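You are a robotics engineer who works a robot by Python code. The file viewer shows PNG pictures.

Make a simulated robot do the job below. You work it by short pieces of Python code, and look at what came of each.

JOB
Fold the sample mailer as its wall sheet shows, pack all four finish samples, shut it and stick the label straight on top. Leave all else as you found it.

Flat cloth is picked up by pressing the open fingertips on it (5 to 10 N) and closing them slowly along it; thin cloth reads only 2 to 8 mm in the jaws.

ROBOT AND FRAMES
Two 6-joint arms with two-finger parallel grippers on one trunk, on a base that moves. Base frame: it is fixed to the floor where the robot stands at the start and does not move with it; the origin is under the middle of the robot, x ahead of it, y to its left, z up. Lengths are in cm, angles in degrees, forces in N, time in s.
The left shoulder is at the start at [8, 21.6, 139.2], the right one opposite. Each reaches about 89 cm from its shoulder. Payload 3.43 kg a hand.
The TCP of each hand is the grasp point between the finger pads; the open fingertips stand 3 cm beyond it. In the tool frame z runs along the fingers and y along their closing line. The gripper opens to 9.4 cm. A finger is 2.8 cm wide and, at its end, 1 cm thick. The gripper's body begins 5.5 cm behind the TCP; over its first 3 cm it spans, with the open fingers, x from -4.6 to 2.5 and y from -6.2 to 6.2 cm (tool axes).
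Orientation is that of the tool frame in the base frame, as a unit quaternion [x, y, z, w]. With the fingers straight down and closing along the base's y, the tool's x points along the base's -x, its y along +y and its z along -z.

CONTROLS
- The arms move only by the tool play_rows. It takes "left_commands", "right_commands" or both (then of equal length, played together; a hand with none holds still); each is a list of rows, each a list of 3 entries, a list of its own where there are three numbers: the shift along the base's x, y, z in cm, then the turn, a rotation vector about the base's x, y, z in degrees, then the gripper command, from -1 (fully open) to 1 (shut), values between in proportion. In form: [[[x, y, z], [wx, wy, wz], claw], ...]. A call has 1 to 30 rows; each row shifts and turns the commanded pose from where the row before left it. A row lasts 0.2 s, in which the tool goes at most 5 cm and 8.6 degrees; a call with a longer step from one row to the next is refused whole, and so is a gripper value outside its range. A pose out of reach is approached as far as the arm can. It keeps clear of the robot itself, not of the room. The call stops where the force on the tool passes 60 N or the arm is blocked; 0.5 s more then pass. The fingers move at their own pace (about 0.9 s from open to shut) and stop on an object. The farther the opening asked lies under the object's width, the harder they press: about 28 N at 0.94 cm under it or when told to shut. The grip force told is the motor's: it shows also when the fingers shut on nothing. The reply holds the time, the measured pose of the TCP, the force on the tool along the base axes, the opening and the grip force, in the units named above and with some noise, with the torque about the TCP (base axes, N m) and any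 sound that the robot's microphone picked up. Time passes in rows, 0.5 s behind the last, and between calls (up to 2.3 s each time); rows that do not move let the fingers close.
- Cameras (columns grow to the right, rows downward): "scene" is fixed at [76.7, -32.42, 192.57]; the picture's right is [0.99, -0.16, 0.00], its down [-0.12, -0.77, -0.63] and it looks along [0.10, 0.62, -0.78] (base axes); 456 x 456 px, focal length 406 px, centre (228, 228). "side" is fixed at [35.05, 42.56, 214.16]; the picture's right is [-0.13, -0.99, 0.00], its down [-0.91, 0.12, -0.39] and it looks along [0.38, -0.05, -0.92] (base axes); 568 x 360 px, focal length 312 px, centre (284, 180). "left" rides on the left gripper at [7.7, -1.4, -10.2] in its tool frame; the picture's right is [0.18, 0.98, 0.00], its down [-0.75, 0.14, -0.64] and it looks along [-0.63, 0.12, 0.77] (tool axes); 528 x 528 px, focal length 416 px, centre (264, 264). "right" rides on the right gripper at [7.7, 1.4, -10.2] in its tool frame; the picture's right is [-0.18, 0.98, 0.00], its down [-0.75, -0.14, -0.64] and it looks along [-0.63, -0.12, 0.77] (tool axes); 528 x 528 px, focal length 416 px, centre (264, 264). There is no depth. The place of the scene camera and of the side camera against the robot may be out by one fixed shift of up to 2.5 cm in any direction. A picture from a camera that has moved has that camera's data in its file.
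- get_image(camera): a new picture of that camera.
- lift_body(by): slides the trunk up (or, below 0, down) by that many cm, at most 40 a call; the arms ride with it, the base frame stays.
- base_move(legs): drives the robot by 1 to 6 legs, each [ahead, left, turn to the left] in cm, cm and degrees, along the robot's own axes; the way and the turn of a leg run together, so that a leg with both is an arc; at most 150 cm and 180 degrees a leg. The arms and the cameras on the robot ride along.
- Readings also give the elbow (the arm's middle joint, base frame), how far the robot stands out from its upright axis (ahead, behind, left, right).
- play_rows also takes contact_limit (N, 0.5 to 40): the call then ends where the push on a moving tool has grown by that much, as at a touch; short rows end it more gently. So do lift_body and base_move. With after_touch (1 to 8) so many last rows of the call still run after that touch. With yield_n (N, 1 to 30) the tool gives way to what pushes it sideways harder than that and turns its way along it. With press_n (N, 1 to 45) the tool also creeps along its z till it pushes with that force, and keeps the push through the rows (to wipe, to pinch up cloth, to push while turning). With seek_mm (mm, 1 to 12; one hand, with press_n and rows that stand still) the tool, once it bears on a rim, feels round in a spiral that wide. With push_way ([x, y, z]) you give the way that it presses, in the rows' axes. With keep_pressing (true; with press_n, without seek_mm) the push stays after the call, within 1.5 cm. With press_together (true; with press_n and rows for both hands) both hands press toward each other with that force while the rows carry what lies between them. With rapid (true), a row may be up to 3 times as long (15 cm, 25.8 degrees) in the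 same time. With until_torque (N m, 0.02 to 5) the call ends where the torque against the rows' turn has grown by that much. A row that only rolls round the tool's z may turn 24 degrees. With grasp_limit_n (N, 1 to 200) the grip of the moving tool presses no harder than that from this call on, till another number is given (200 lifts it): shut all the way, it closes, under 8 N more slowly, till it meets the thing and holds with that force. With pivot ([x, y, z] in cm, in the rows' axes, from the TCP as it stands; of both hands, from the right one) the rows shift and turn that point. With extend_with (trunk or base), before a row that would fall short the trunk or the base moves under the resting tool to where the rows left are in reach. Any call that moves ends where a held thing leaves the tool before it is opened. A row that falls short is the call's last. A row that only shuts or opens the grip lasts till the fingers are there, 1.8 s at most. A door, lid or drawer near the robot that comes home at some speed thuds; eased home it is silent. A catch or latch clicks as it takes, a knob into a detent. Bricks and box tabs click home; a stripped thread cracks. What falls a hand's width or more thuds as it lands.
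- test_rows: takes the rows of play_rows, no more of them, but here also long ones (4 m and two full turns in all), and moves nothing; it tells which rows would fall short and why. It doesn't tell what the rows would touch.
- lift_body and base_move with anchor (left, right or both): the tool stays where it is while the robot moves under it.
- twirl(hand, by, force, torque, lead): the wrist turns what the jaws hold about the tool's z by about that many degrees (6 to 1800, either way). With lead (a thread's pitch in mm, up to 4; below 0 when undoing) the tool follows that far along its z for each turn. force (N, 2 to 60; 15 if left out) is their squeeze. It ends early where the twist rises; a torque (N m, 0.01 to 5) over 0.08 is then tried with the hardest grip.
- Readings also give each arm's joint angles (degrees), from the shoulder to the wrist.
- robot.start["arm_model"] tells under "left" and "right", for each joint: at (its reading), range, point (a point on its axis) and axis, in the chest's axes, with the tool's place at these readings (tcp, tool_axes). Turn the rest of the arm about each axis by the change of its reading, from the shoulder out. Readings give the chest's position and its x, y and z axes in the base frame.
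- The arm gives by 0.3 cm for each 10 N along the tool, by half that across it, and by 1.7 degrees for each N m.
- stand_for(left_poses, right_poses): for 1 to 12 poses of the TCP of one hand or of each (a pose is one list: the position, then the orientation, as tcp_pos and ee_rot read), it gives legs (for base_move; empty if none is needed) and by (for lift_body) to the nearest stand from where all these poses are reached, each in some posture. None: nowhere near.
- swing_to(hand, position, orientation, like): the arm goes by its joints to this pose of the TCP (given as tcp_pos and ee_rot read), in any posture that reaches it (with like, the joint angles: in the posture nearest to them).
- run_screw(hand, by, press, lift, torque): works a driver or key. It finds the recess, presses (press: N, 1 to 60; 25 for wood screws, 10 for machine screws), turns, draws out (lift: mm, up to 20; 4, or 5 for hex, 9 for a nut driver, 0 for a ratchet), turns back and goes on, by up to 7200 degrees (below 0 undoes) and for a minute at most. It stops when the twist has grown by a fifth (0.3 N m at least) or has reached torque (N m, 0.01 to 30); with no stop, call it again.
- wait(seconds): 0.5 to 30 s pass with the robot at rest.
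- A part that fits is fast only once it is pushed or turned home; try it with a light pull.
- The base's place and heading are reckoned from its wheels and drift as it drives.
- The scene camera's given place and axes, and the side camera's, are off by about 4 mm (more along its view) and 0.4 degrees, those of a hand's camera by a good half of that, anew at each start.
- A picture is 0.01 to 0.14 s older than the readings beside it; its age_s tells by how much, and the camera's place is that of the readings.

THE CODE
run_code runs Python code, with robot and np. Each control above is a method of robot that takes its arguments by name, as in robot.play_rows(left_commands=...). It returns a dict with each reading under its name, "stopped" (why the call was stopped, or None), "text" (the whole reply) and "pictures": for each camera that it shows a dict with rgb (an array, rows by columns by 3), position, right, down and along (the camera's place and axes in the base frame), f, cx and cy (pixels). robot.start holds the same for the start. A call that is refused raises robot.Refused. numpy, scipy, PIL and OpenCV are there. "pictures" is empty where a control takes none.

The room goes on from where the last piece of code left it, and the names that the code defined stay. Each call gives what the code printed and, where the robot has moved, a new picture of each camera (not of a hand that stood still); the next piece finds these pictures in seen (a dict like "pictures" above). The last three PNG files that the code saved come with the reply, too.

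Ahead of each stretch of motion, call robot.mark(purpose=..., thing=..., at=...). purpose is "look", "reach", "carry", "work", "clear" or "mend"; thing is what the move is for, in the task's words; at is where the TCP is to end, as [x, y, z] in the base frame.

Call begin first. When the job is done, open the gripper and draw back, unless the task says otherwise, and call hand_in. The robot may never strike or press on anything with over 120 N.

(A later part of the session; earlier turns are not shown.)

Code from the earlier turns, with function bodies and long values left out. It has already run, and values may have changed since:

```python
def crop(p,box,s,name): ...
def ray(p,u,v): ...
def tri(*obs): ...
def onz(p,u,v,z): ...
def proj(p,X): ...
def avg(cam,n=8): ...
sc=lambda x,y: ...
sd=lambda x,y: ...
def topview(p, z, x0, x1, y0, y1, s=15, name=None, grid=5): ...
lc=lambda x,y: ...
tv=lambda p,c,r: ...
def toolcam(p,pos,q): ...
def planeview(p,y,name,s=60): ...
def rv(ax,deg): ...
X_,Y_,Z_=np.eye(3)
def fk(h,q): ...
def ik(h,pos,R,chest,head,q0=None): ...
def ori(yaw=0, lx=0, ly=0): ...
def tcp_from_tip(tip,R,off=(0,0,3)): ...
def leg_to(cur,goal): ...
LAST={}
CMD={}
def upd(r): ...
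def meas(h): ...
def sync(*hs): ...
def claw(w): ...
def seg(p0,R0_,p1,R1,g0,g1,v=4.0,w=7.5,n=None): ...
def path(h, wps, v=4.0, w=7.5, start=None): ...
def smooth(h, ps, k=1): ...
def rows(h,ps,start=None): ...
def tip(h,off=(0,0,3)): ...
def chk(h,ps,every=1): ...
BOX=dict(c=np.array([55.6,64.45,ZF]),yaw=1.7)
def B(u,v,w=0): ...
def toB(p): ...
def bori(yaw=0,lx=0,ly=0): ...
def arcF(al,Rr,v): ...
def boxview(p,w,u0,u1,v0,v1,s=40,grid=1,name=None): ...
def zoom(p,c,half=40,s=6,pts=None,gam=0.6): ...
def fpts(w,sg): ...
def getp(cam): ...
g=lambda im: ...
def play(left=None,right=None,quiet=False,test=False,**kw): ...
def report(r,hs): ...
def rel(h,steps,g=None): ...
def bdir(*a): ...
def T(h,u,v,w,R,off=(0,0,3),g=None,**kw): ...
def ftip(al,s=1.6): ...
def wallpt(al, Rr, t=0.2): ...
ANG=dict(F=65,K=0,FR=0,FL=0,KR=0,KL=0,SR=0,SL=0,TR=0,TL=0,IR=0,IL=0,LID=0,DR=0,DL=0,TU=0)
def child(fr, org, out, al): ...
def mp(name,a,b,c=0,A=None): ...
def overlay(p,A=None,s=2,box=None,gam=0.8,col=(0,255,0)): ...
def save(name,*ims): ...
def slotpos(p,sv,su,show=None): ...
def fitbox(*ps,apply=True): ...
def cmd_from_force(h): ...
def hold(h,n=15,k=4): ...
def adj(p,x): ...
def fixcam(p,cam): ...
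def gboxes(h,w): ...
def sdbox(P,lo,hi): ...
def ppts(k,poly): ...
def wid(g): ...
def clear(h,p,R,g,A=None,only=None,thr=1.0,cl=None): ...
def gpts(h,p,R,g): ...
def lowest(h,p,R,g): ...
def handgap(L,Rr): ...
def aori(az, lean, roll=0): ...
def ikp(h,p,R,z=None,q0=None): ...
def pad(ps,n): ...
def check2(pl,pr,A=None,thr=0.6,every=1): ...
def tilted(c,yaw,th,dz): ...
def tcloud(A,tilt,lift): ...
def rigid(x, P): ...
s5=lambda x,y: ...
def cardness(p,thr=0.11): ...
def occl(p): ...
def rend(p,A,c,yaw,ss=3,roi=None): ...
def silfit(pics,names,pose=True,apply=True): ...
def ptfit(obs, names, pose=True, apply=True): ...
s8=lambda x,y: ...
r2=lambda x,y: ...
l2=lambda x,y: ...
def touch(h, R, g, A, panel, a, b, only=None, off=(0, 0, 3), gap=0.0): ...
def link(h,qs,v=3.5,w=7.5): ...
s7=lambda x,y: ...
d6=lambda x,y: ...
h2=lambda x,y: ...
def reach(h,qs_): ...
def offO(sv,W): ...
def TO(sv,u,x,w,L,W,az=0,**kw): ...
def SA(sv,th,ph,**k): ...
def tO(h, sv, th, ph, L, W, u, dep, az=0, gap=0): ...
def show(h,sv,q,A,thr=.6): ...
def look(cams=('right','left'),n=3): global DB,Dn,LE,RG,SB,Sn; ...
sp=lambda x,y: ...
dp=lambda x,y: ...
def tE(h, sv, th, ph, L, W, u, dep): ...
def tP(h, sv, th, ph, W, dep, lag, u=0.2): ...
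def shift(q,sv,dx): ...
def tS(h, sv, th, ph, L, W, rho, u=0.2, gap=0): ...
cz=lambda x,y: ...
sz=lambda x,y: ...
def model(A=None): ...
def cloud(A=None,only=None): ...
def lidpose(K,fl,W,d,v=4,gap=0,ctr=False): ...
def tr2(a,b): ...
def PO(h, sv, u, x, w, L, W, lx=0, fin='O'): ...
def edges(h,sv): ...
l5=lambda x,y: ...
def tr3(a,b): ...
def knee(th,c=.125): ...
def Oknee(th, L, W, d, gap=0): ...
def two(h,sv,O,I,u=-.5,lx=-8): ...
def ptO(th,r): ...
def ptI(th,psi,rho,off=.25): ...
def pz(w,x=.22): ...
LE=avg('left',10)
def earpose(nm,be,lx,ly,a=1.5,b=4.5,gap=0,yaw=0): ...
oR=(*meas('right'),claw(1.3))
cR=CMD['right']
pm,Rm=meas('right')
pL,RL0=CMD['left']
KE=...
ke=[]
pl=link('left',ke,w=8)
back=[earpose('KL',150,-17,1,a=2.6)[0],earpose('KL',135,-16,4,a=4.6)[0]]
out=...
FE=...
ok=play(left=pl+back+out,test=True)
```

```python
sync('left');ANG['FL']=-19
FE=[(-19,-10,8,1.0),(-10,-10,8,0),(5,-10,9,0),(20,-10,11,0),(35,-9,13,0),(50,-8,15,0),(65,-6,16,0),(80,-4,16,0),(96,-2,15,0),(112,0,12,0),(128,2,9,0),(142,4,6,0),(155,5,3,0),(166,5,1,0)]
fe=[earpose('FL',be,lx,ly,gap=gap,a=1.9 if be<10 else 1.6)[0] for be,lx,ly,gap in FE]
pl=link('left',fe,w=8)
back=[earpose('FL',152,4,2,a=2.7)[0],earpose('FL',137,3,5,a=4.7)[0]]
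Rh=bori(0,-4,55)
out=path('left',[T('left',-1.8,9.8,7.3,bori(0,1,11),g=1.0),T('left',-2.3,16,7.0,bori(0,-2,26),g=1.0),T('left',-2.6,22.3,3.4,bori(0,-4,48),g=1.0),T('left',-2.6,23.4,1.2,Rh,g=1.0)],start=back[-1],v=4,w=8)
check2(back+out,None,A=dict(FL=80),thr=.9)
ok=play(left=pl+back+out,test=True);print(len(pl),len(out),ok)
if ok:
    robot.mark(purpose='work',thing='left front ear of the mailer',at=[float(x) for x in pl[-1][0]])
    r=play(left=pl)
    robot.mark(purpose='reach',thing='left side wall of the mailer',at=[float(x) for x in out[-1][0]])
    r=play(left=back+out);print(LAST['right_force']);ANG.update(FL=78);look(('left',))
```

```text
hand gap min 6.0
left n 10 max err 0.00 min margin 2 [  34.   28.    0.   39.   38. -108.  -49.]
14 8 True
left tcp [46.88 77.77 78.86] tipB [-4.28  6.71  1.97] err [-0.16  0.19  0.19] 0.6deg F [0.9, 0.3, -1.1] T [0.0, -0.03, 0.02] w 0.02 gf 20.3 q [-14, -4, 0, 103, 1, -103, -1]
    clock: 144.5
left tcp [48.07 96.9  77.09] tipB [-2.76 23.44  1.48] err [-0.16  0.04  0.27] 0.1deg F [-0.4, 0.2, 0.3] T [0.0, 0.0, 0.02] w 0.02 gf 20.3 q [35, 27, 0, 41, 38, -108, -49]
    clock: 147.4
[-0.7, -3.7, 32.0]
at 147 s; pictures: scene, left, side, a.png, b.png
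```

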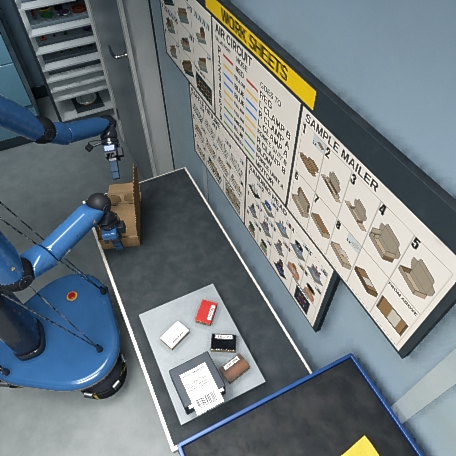

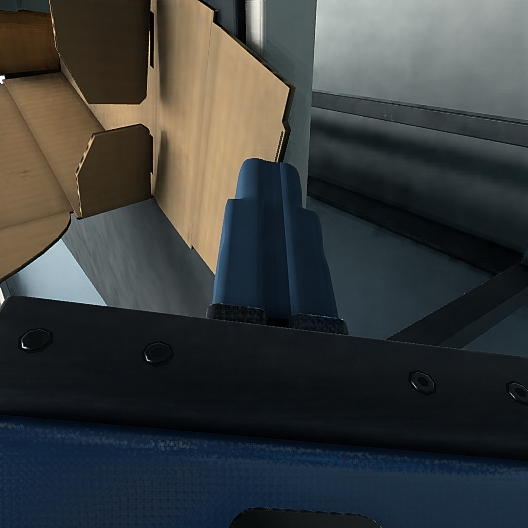

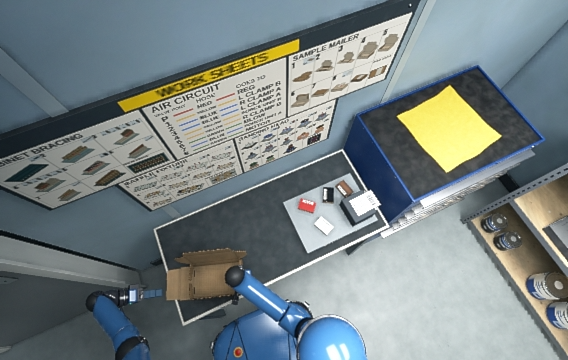

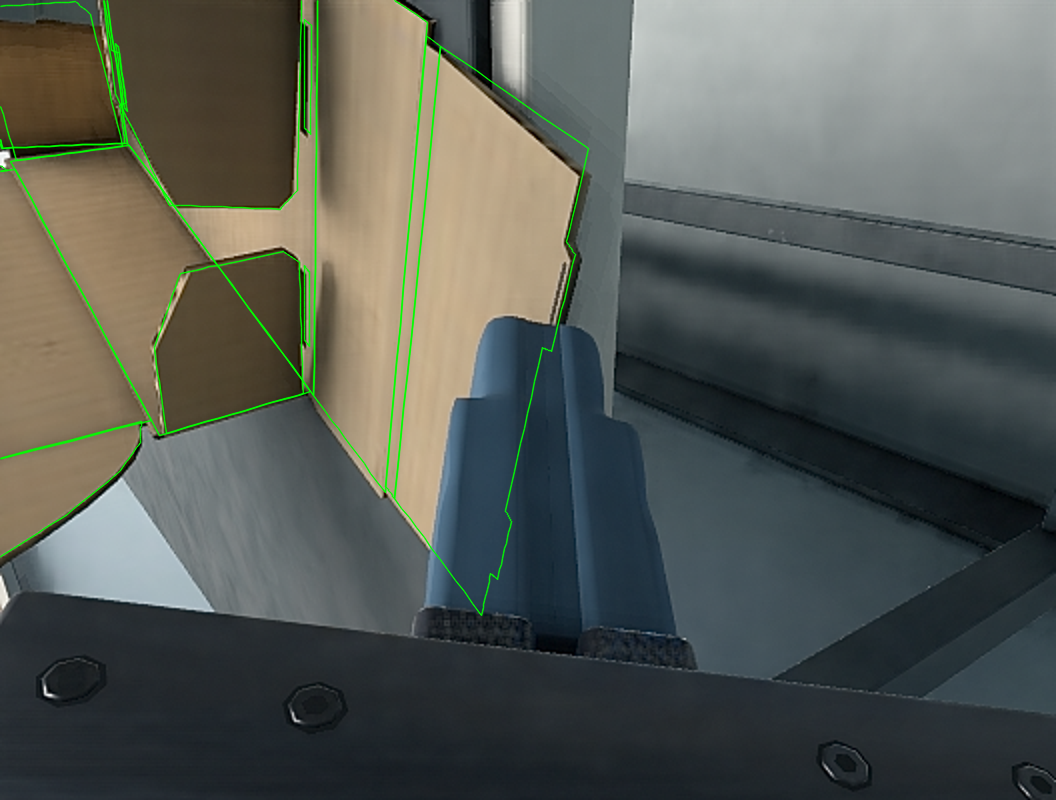

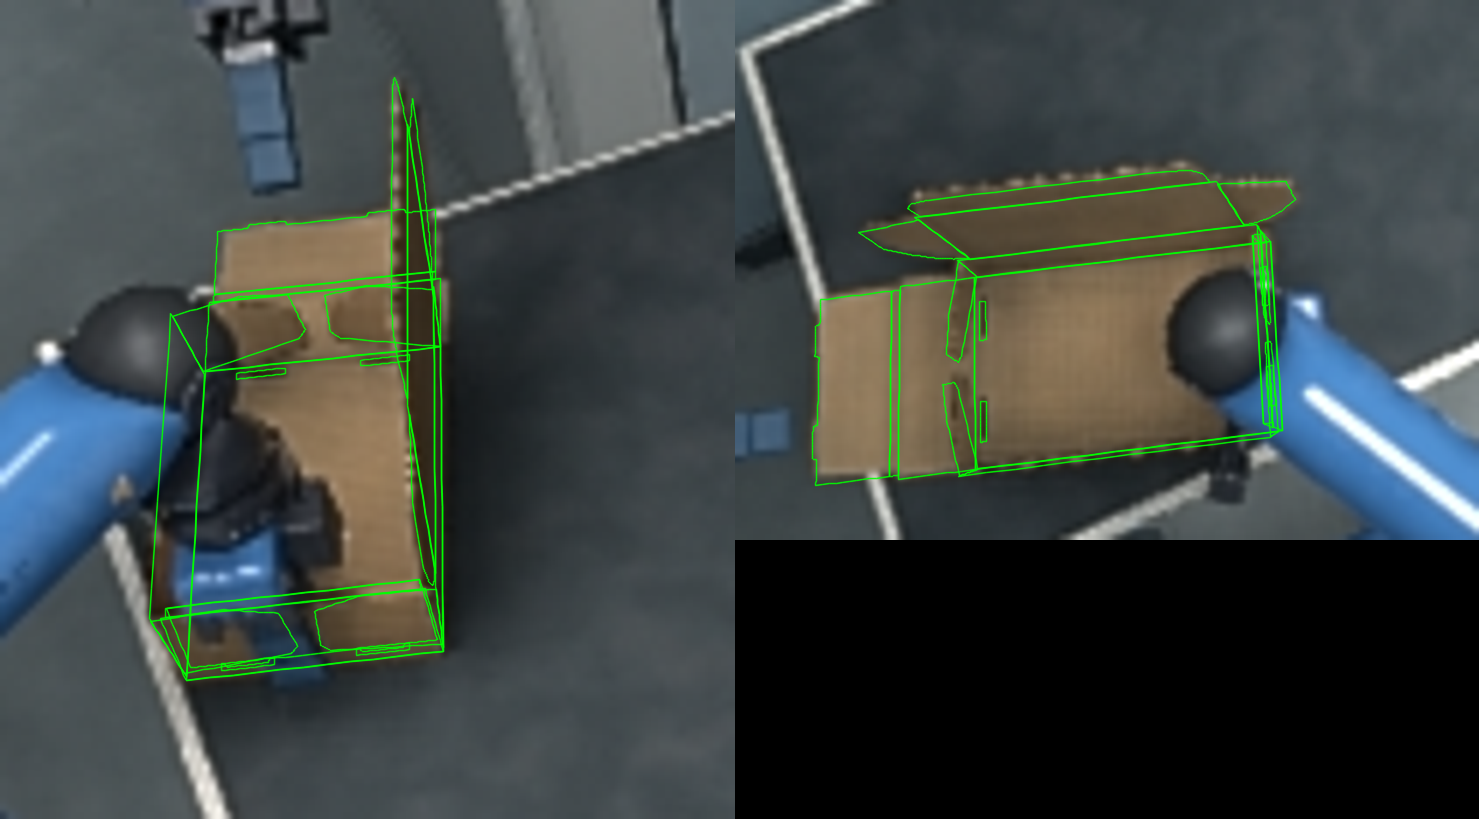

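```python
sync('left')
print('table edge',[toB(onz(LE,*h2(x,y),73.55)).round(1) for x,y in((527,5),(527,90))])
def hook(th,L=55,u=-2.4,s=1.5,dw=0,dv=0):
    R=bori(0,-4,L);E=mp('IL',u,5.2,-.125,dict(SL=th))
    return tcp_from_tip(B(E[0],E[1]+dv,E[2]+dw),R,(0,-1.05,3-s)),R,1.0
def pushI(th,ph,L,W,u,rho=4.45):
    # the inner finger's tip bears on the inner wall's outer face, rho from the knee
    R=bori(0,-4,L);A=dict(SL=th,TL=ph,IL=0);o,ex,ey,n=model(A)['IL'][0];P=B(*(o+u*ex+(rho-.6)*ey-.125*n));nb=rv(Z_,BOX['yaw'])@n
    pts=[np.array([x,-W/2-y,z]) for x in(-1.2,1.2) for y,z in((0,3),(.6,3),(.95,2.5),(1.05,2.1))]
    k=max(pts,key=lambda p:(R@p)@nb);c=np.array([0,k[1],k[2]]);p=P-R@c;p=p-nb*((R@(k-c))@nb)
    return p,R,claw(W)
h0=hook(0,dw=-.55)
pl=link('left',[(h0[0]+np.array(bdir(0,2.0,1.5)),h0[1],1.0),(h0[0]+np.array(bdir(0,1.8,0.2)),h0[1],1.0),(h0[0]+np.array(bdir(0,.8,0)),h0[1],1.0),h0])
pl+=[hook(th) for th in(1,6,13,22,32)]+[pushI(th,0,55,0,-2.2) for th in(43,54)]
for q in pl: print(toB(q[0]+q[1]@[0,0,3]).round(1),ikp('left',*q[:2]))
print(play(left=pl,test=True))
```

```text
table edge [array([-7.7, 19.1, -0.4]), array([-6.4, 19.5, -0.4])]
[-2.3 23.3 -1. ] m16 [34, 35, 22, 37, -99, -56]
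[-2.3 23.1 -2.3] !0.4 m10 [34, 38, 12, 36, -93, -59]
[-2.3 22.1 -2.5] !0.2 m10 [33, 37, 12, 37, -93, -59]
[-2.3 21.3 -2.5] m19 [32, 33, 21, 37, -96, -56]
[-2.3 21.3 -1.8] m15 [32, 30, 29, 38, -100, -53]
[-2.3 21.2 -0.8] m11 [32, 27, 36, 38, -104, -50]
[-2.3 21.   0.5] m8 [32, 24, 44, 39, -107, -47]
[-2.3 20.5  2.2] m4 [32, 21, 52, 41, -111, -43]
[-2.3 19.6  4. ] m1 [31, 18, 59, 43, -114, -39]
[-2.1 17.9  5.1] !0.1 m0 [29, 15, 66, 45, -115, -35]
[-2.2 16.8  6.6] !0.9 m0 [28, 13, 72, 47, -115, -31]
left hand would fall short: row 2, 10, 11 (row 2: the arm is stretched; short by 0.8 cm and 0.0 degrees; the last pose is in reach with the trunk moved by 5.0 cm; with extend_with the robot looks for a place from which the rows are in reach)
False
at 147 s; pictures: scene, side
```

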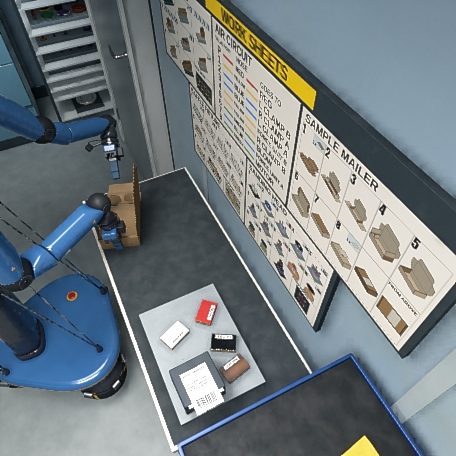

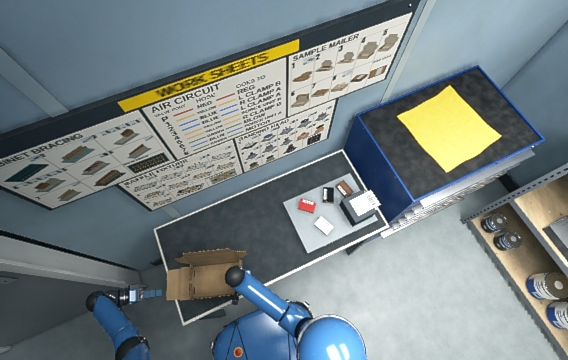

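```python
def hook(th,L=55,u=-4.0,s=1.45,dw=0,dv=0,lx=-16):
    R=bori(0,lx,L);E=mp('IL',u,5.3,-.125,dict(SL=th))
    return tcp_from_tip(B(E[0],E[1]+dv,E[2]+dw),R,(0,-1.05,3-s)),R,1.0
def pushI(th,ph,L,W,u,rho=4.45,lx=-16):
    R=bori(0,lx,L);A=dict(SL=th,TL=ph,IL=0);o,ex,ey,n=model(A)['IL'][0];P=B(*(o+u*ex+(rho-.6)*ey-.125*n));nb=rv(Z_,BOX['yaw'])@n
    pts=[np.array([x,-W/2-y,z]) for x in(-1.2,1.2) for y,z in((0,3),(.6,3),(.95,2.5),(1.05,2.1))]
    k=max(pts,key=lambda p:(R@p)@nb);c=np.array([0,k[1],k[2]]);p=P-R@c;p=p-nb*((R@(k-c))@nb)
    return p,R,claw(W)
def tabgap(q):
    P=np.array([toB(p) for k in('fp','fm') for p in gpts('left',*q)[k]]);P=P[P[:,2]<0]
    return round(float((P[:,1]-19.0-.33*(P[:,0]+6.2)).min()),2) if len(P) else None
h0=hook(0,dw=-.5)
pl=link('left',[(h0[0]+np.array(bdir(0,2.1,1.7)),h0[1],1.0),(h0[0]+np.array(bdir(0,1.7,0.2)),h0[1],1.0),(h0[0]+np.array(bdir(0,.8,0)),h0[1],1.0),h0])
pl+=[hook(th,L) for th,L in((1,55),(6,55),(13,55),(22,54),(32,52))]+[pushI(th,0,L,0,u) for th,L,u in((44,50,-2.8),(55,48,-2.4))]
for q in pl: print(toB(q[0]+q[1]@[0,0,3]).round(1),ikp('left',*q[:2]),tabgap(q),[c for c in clear('left',*q,thr=.5)][:1])
roll=[(66,0,46,.6,-2,4.45,-16),(77,0,45,1.8,-1.6,4.45,-15),(87,0,45,3.1,-1.3,4.45,-14),(90,8,45,4.4,-1,4.45,-13),(90,18,45,5.5,-.8,4.45,-12),(90,28,45,6.1,-.6,4.45,-11),(90,38,45,6.3,-.5,4.45,-10),(90,48,44,6.2,-.4,4.4,-9),(90,58,40,5.9,-.4,4.4,-8),(90,68,35,5.5,-.4,4.35,-7),(90,78,29,5.15,-.4,4.3,-6),(90,87,24,4.9,-.4,4.25,-5),(90,96,19,4.6,-.4,4.15,-5),(90,104,15,4.3,-.4,4.0,-5)]
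pr2=[]
for th,ph,L,W,u,rho,lx in roll:
    q=pushI(th,ph,L,W,u,rho,lx);pr2.append(q);o=toB(q[0]+q[1]@offO(1,W));i=toB(q[0]+q[1]@offO(-1,W))
    print(th,ph,'O %.1f %.1f I %.1f %.1f'%(10.75-o[1],o[2],10.75-i[1],i[2]),ikp('left',*q[:2]),handgap(q,oR),[c for c in clear('left',*q,A=dict(SL=th,TL=ph,FL=90,KL=90),thr=.8) if c[2][:2]!='fm'][:2])
print(play(left=pl+pr2,test=True))
```

```text
[-3.2 23.5  0.4] m9 [37, 23, 44, 41, -106, -49] 3.84 []
[-3.6 23.6 -0.7] m12 [40, 20, 46, 44, -103, -51] 3.22 []
[-3.6 23.2 -2.2] m15 [39, 22, 40, 44, -100, -54] 2.58 []
[-3.6 22.3 -2.4] m15 [39, 20, 43, 44, -100, -53] 1.68 []
[-3.6 21.5 -2.4] m15 [38, 19, 45, 45, -100, -52] 0.88 [(0.2, 'IL', 'fm2')]
[-3.6 21.5 -1.7] m14 [38, 18, 48, 45, -101, -50] 0.88 [(-0.22, 'IL', 'fm')]
[-3.6 21.4 -0.7] m12 [38, 16, 52, 45, -103, -48] 1.08 [(-0.47, 'IL', 'fm')]
[-3.6 21.2  0.6] m9 [38, 15, 57, 46, -106, -45] 1.82 [(-0.25, 'IL', 'fp')]
[-3.6 20.7  2.3] m7 [37, 12, 65, 47, -108, -42] None []
[-3.6 19.9  4. ] m5 [36, 9, 74, 47, -110, -38] None []
[-2.6 17.9  5.2] m6 [33, 6, 80, 48, -109, -33] None []
[-2.2 16.6  6.4] m6 [30, 4, 86, 47, -109, -30] None []
66 0 O -4.9 7.3 I -4.5 7.7 m7 [28, 2, 91, 47, -108, -27] 18.6 []
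77 0 O -4.1 7.1 I -2.8 8.3 m7 [26, 2, 93, 46, -108, -25] 16.9 []
87 0 O -3.4 7.0 I -1.3 9.2 m7 [24, 1, 94, 46, -108, -23] 15.3 []
90 8 O -3.3 6.1 I -0.1 9.3 m8 [23, 2, 93, 46, -107, -23] 14.2 []
90 18 O -3.3 5.3 I 0.6 9.1 m8 [22, 2, 92, 45, -107, -23] 13.5 []
90 28 O -3.0 4.6 I 1.4 8.9 m8 [20, 2, 91, 45, -107, -23] 12.8 []
90 38 O -2.4 4.1 I 2.1 8.5 m9 [19, 3, 90, 45, -106, -22] 12.1 []
90 48 O -1.4 4.1 I 3.1 8.4 m9 [17, 2, 91, 44, -106, -21] 11.1 []
90 58 O -0.9 4.0 I 3.6 7.8 m10 [15, 1, 93, 40, -105, -20] 10.5 [(0.7, 'SL', 'fp')]
90 68 O -0.6 3.9 I 3.9 7.1 m11 [12, 0, 96, 35, -104, -18] 10.2 [(0.36, 'SL', 'fp'), (0.6, 'FL', 'fp')]
90 78 O -0.3 3.9 I 4.2 6.4 m12 [8, 0, 99, 30, -103, -16] 10.1 [(0.2, 'SL', 'fp'), (0.41, 'FL', 'fp')]
90 87 O -0.2 3.7 I 4.2 5.7 m13 [5, -1, 100, 25, -102, -14] 10.2 [(0.09, 'SL', 'fp'), (0.33, 'FL', 'fp')]
90 96 O -0.2 3.5 I 4.2 5.0 m15 [2, -2, 102, 20, -100, -13] 10.2 [(0.06, 'SL', 'fp'), (0.31, 'FL', 'fp')]
90 104 O -0.2 3.4 I 3.9 4.5 m16 [0, -2, 103, 16, -99, -11] 9.5 [(0.1, 'SL', 'fp'), (0.32, 'FL', 'fp')]
True
at 147 s; pictures: scene, side
```

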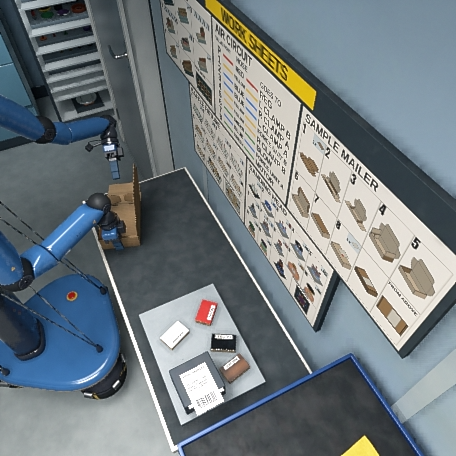

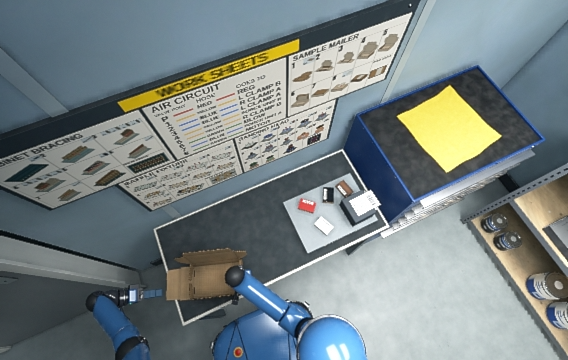

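```python
robot.mark(purpose='work',thing='left side wall of the mailer',at=[float(x) for x in pl[-1][0]])
r=play(left=pl);print(LAST['right_force'],LAST['right_wrist_torque']);ANG.update(SL=55,FL=84,KL=85);look(('left',))
```

```text
left tcp [48.   89.89 82.23] tipB [-2.17 16.75  6.39] err [-0.02  0.15 -0.03] 0.3deg F [-0.9, 1.0, -0.2] T [0.02, 0.0, -0.06] w 0.02 gf 21.1 q [31, 4, 0, 86, 47, -109, -30]
    clock: 150.3
[-0.2, -3.9, 32.2] [0.04, -0.29, -0.05]
at 150 s; pictures: scene, left, side, a.png, b.png
```

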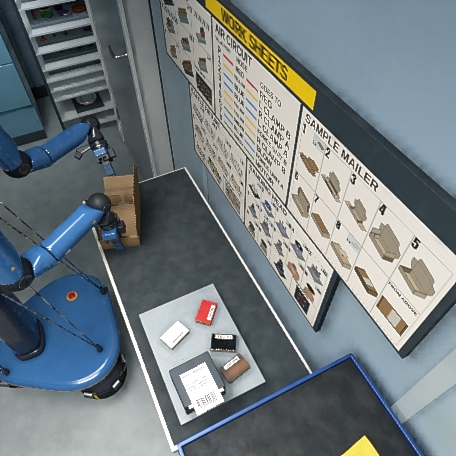

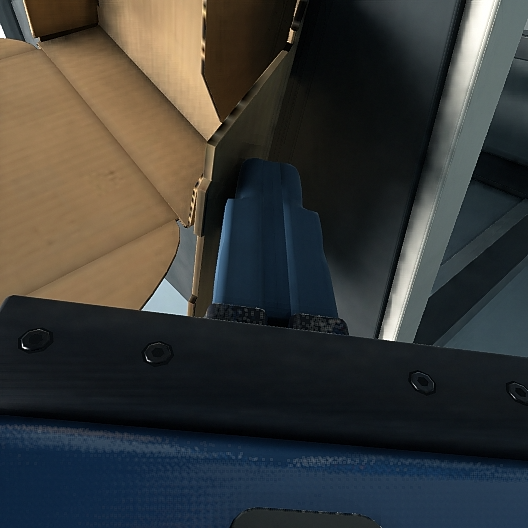

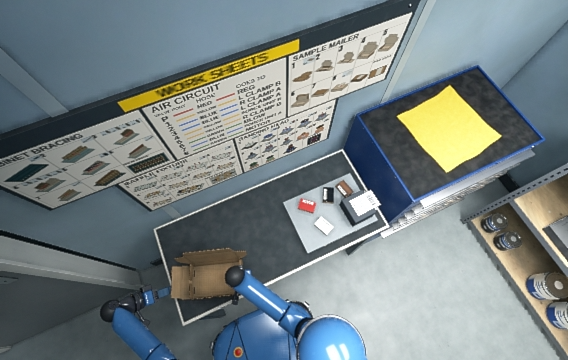

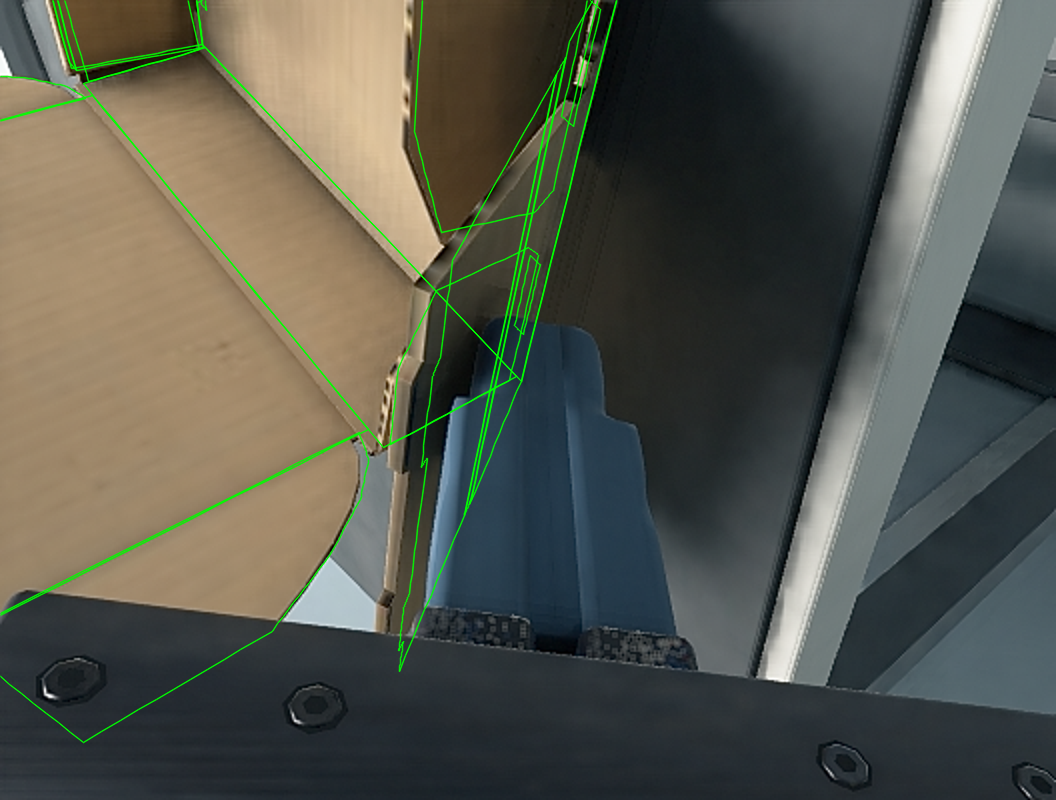

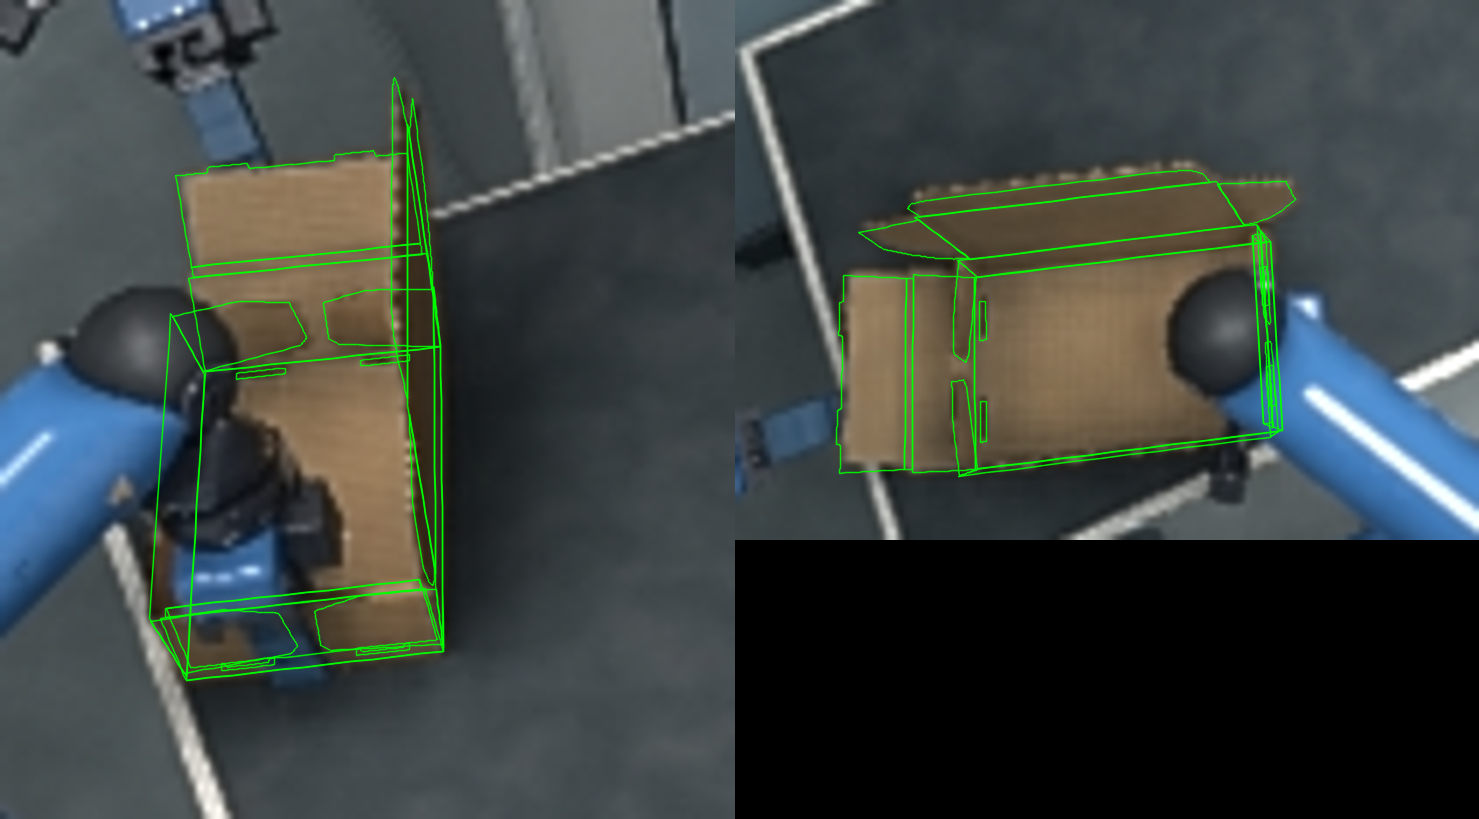

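```python
robot.mark(purpose='work',thing='left inner wall of the mailer',at=[float(x) for x in pr2[-1][0]])
r=play(left=pr2);edges('left',1);print(LAST['right_force'],LAST['right_wrist_torque']);ANG.update(SL=90,TL=104,FL=90,KL=90);look(('left',))
```

```text
left tcp [50.47 80.88 80.73] tipB [-0.21  9.11  3.94] err [0.19 0.22 0.03] 0.1deg F [0.0, 0.3, 4.5] T [-0.05, 0.01, 0.03] w 4.26 gf 0.0 q [0, -2, 0, 103, 16, -99, -12]
    clock: 153.6
O u -0.22 x -0.42 w 3.39 | I u -0.21 x 3.69 w 4.50
[0.2, -2.3, 31.2] [-0.08, -0.01, -0.03]
at 154 s; pictures: scene, left, side, a.png, b.png
```

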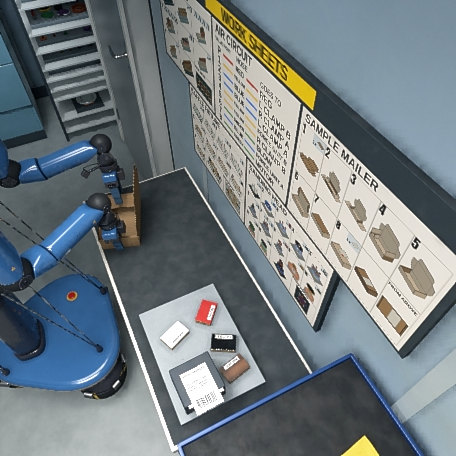

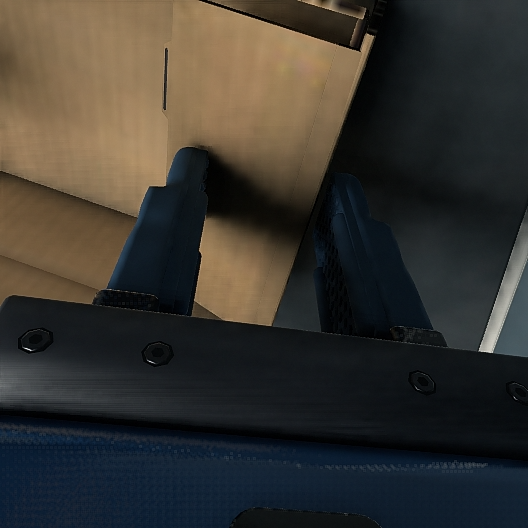

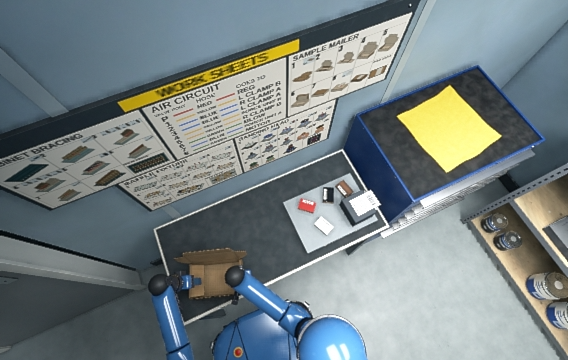

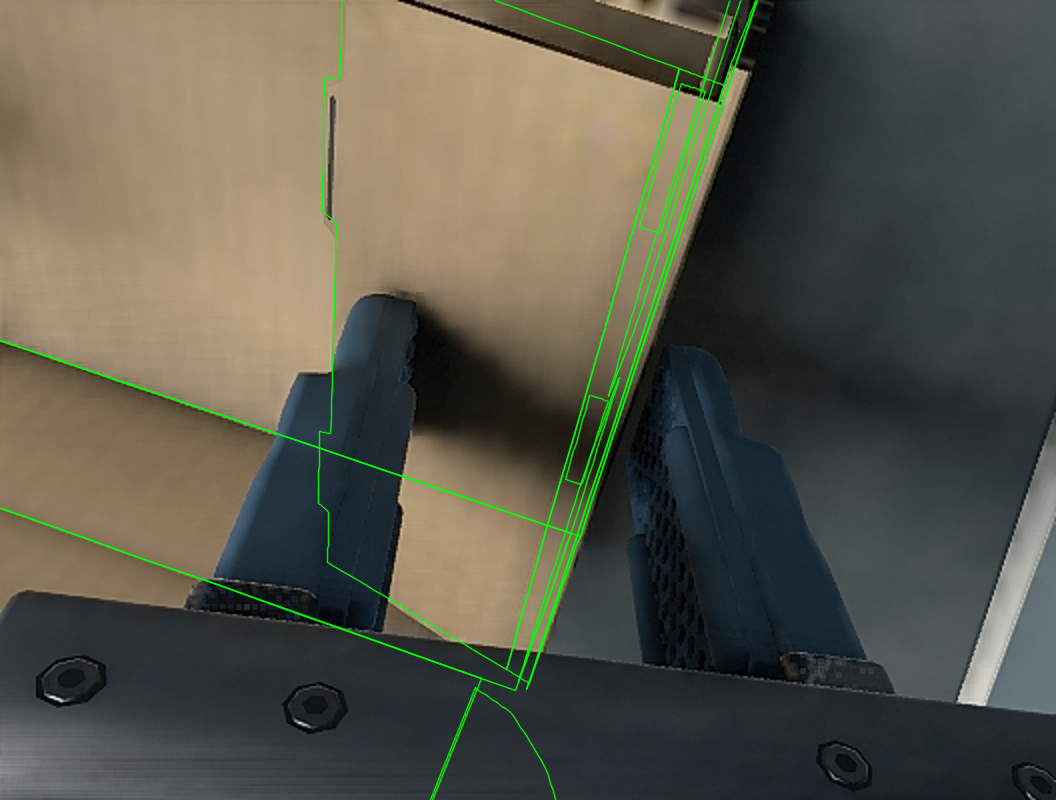

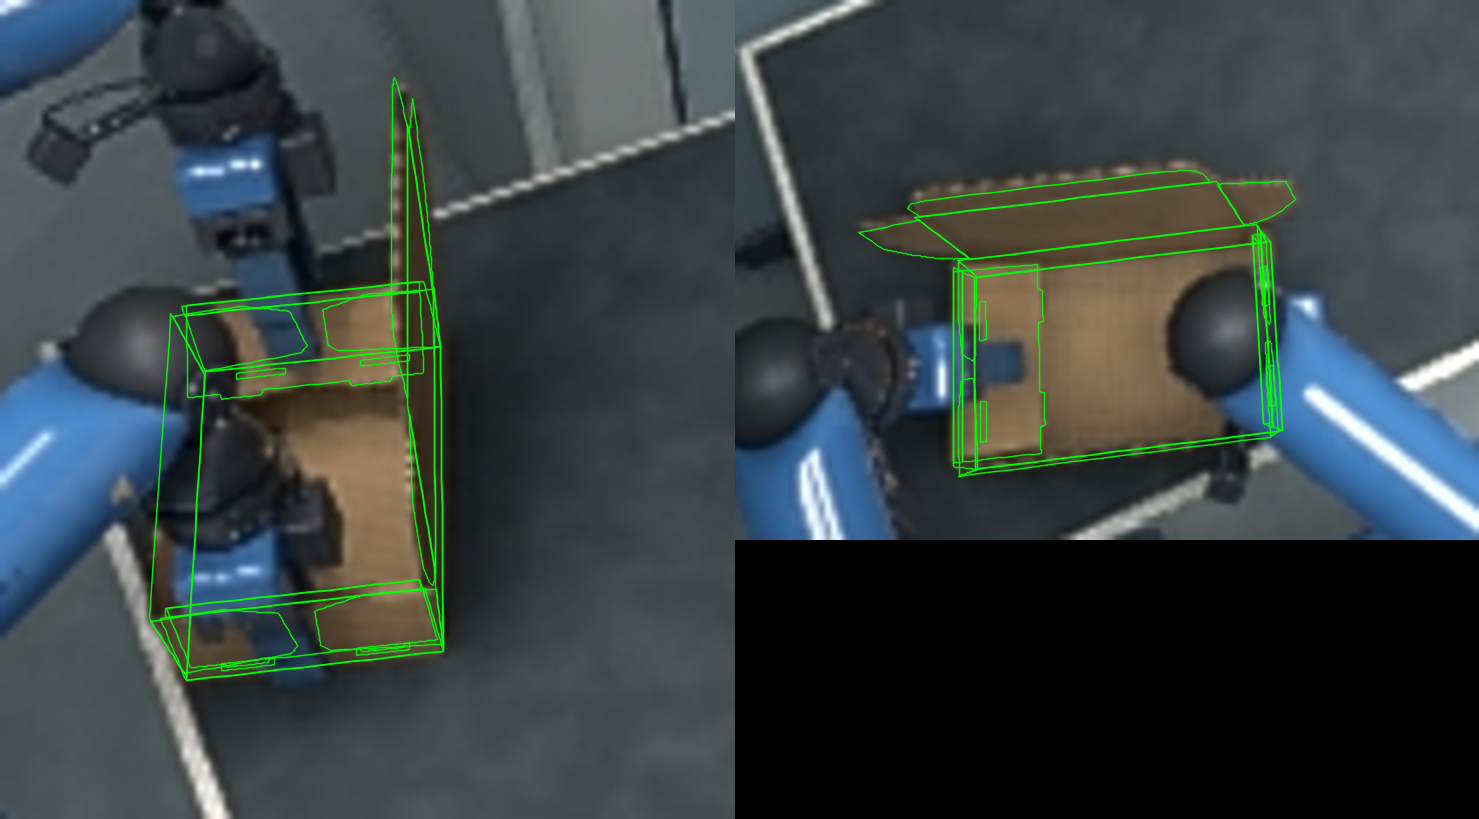

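```python
pm,Rm=meas('left');CMD['left']=(pm-[0,0,.15],CMD['left'][1])
pl=[two('left',1,np.array(O),np.array(I),u=-.25,lx=-4)[0] for O,I in(((-.35,3.0),(3.65,3.85)),((-.33,2.6),(3.45,3.15)),((-.33,2.2),(3.15,2.5)),((-.38,1.8),(2.8,1.9)),((-.45,1.45),(2.45,1.45)),((-.47,1.2),(2.05,1.2)),((-.47,1.0),(1.65,1.0)),((-.47,.85),(1.25,.85)))]
R=bori(0,-4,0);pc=tcp_from_tip(B(-.25,10.75-.2,.8),R)
pl+=[(pc,R,claw(1.1)),(pc,R,1.0)]
check2(pl,None,thr=-1)
ok=play(left=pl,test=True)
if ok:
    robot.mark(purpose='work',thing='left inner wall of the mailer (tabs into slots)',at=[float(x) for x in pl[-1][0]])
    r=play(left=pl);edges('left',1);print(LAST['right_force'])
    ANG.update(TL=90,IL=90)
    if 'click' not in r['text'] and LAST['left_width']<1.45:
        dv=float(np.clip(LAST['left_force'][1]*.03,-.25,.25))
        r=play(left=rel('left',[(0,dv,-.3),(0,0,-.35),(0,0,-.35),(0,0,0),(0,0,0)]),grasp_limit_n=16);edges('left',1)
    look(('left',));save('c.png',overlay(LE,False,s=4,box=(130,0,380,250),gam=.5))
```

```text
hand gap min 7.9
left n 10 max err 0.00 min margin 17 [ -8.  -3.   0.  99.   1. -92.  -7.]
left tcp [50.38 81.09 78.62] tipB [-0.32 10.03  1.73] err [-0.11 -0.45  0.93] 1.5deg F [-2.0, -0.9, 20.8] T [-1.03, 0.23, -0.05] w 1.88 gf 27.2 q [-7, -3, 0, 101, 2, -93, -8]
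    clock: 155.8
O u -0.32 x -0.22 w 1.71 | I u -0.33 x 1.66 w 1.75
[0.3, -3.3, 31.1]
at 156 s; pictures: scene, left, side, a.png, b.png, c.png
```

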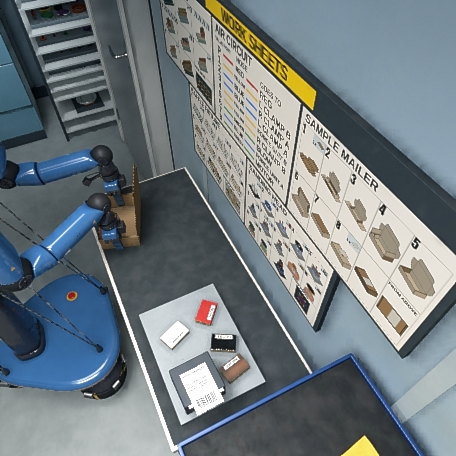

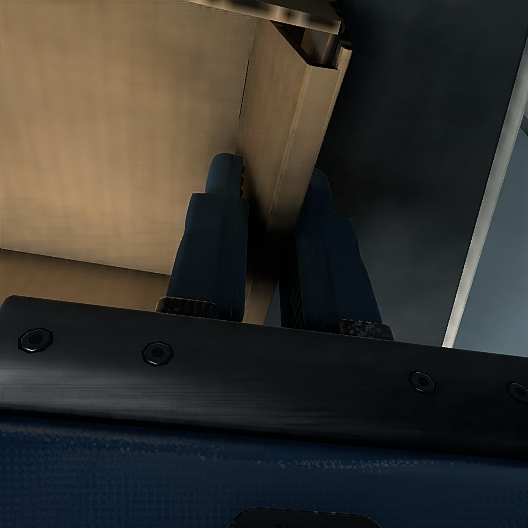

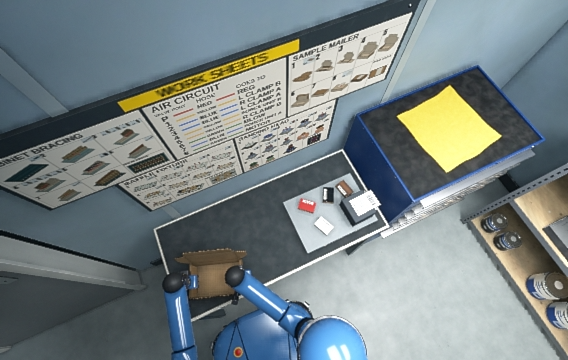

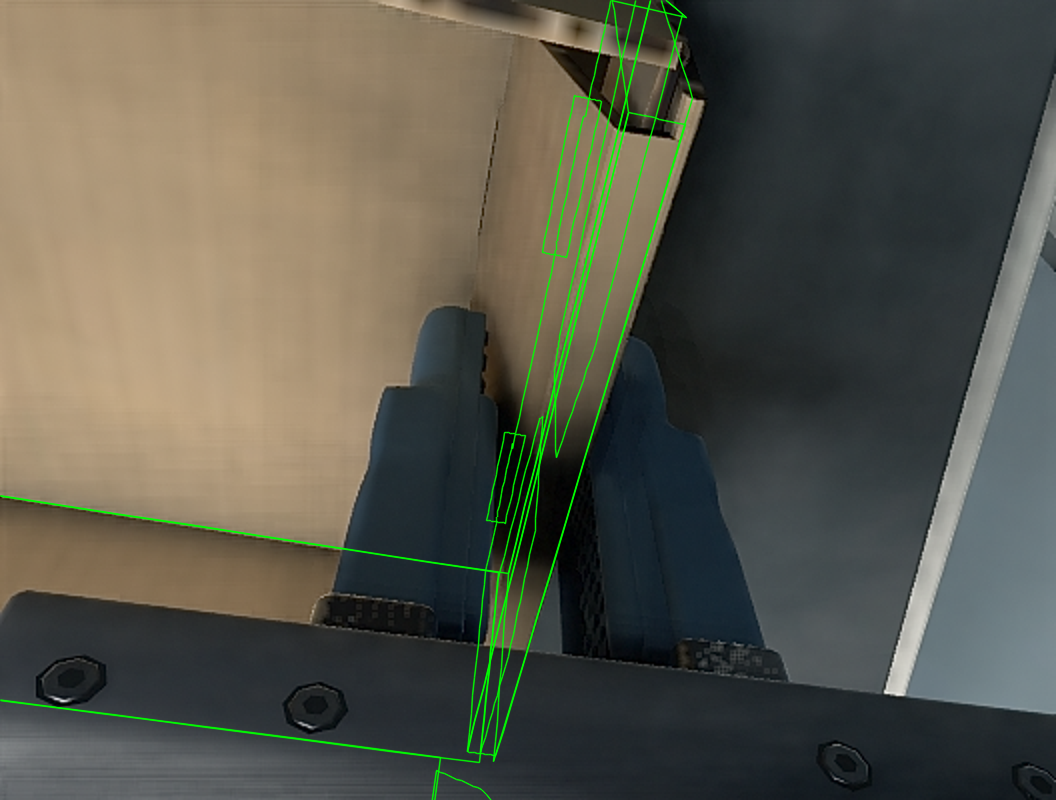

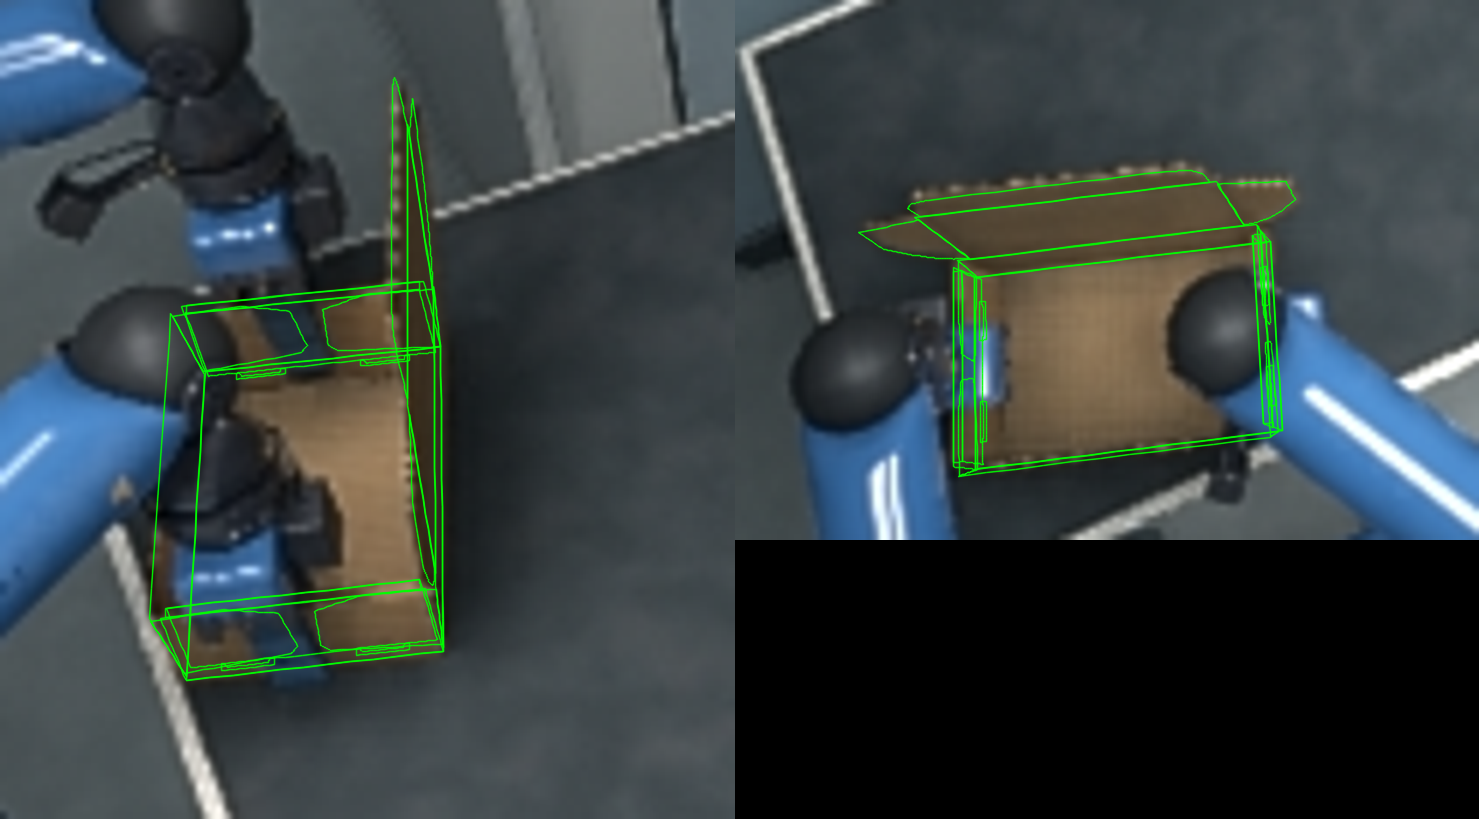

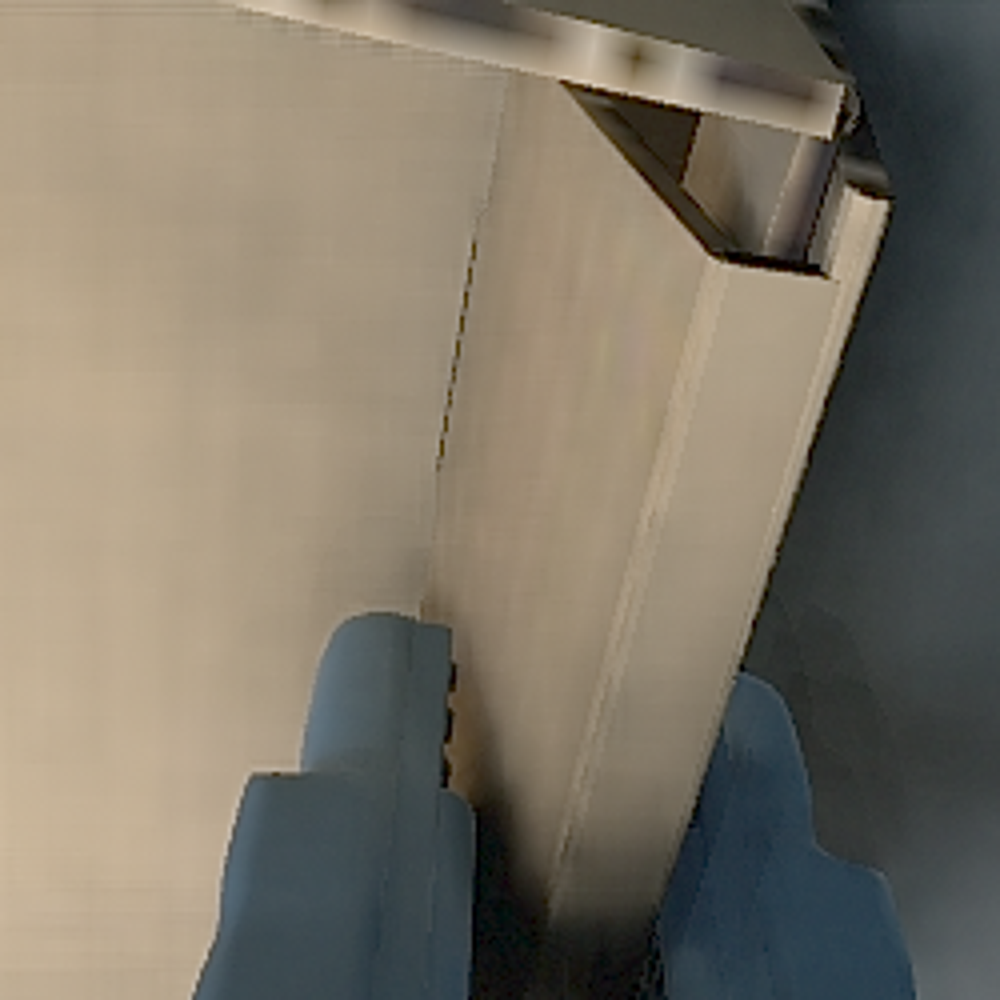

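```python
robot.mark(purpose='work',thing='left inner wall of the mailer (tabs into slots)',at=[float(x) for x in CMD['left'][0]+[0,0,1.0]])
r=play(left=rel('left',[(0,0,.5),(0,0,.5),(0,0,0),(0,0,0)]));edges('left',1)
LE=avg('left',6);save('c.png',overlay(LE,False,s=4,box=(130,0,380,250),gam=.5))
```

```text
left tcp [50.35 81.42 78.82] tipB [-0.36 10.4   1.93] err [-0.14 -0.12  0.13] 0.7deg F [2.2, 1.9, 2.3] T [-0.49, -0.07, -0.22] w 1.38 gf 25.3 q [-8, -4, 0, 102, 1, -94, -7]
    clock: 157.3
O u -0.36 x -0.34 w 1.92 | I u -0.36 x 1.04 w 1.94
at 157 s; pictures: scene, left, side, c.png
```

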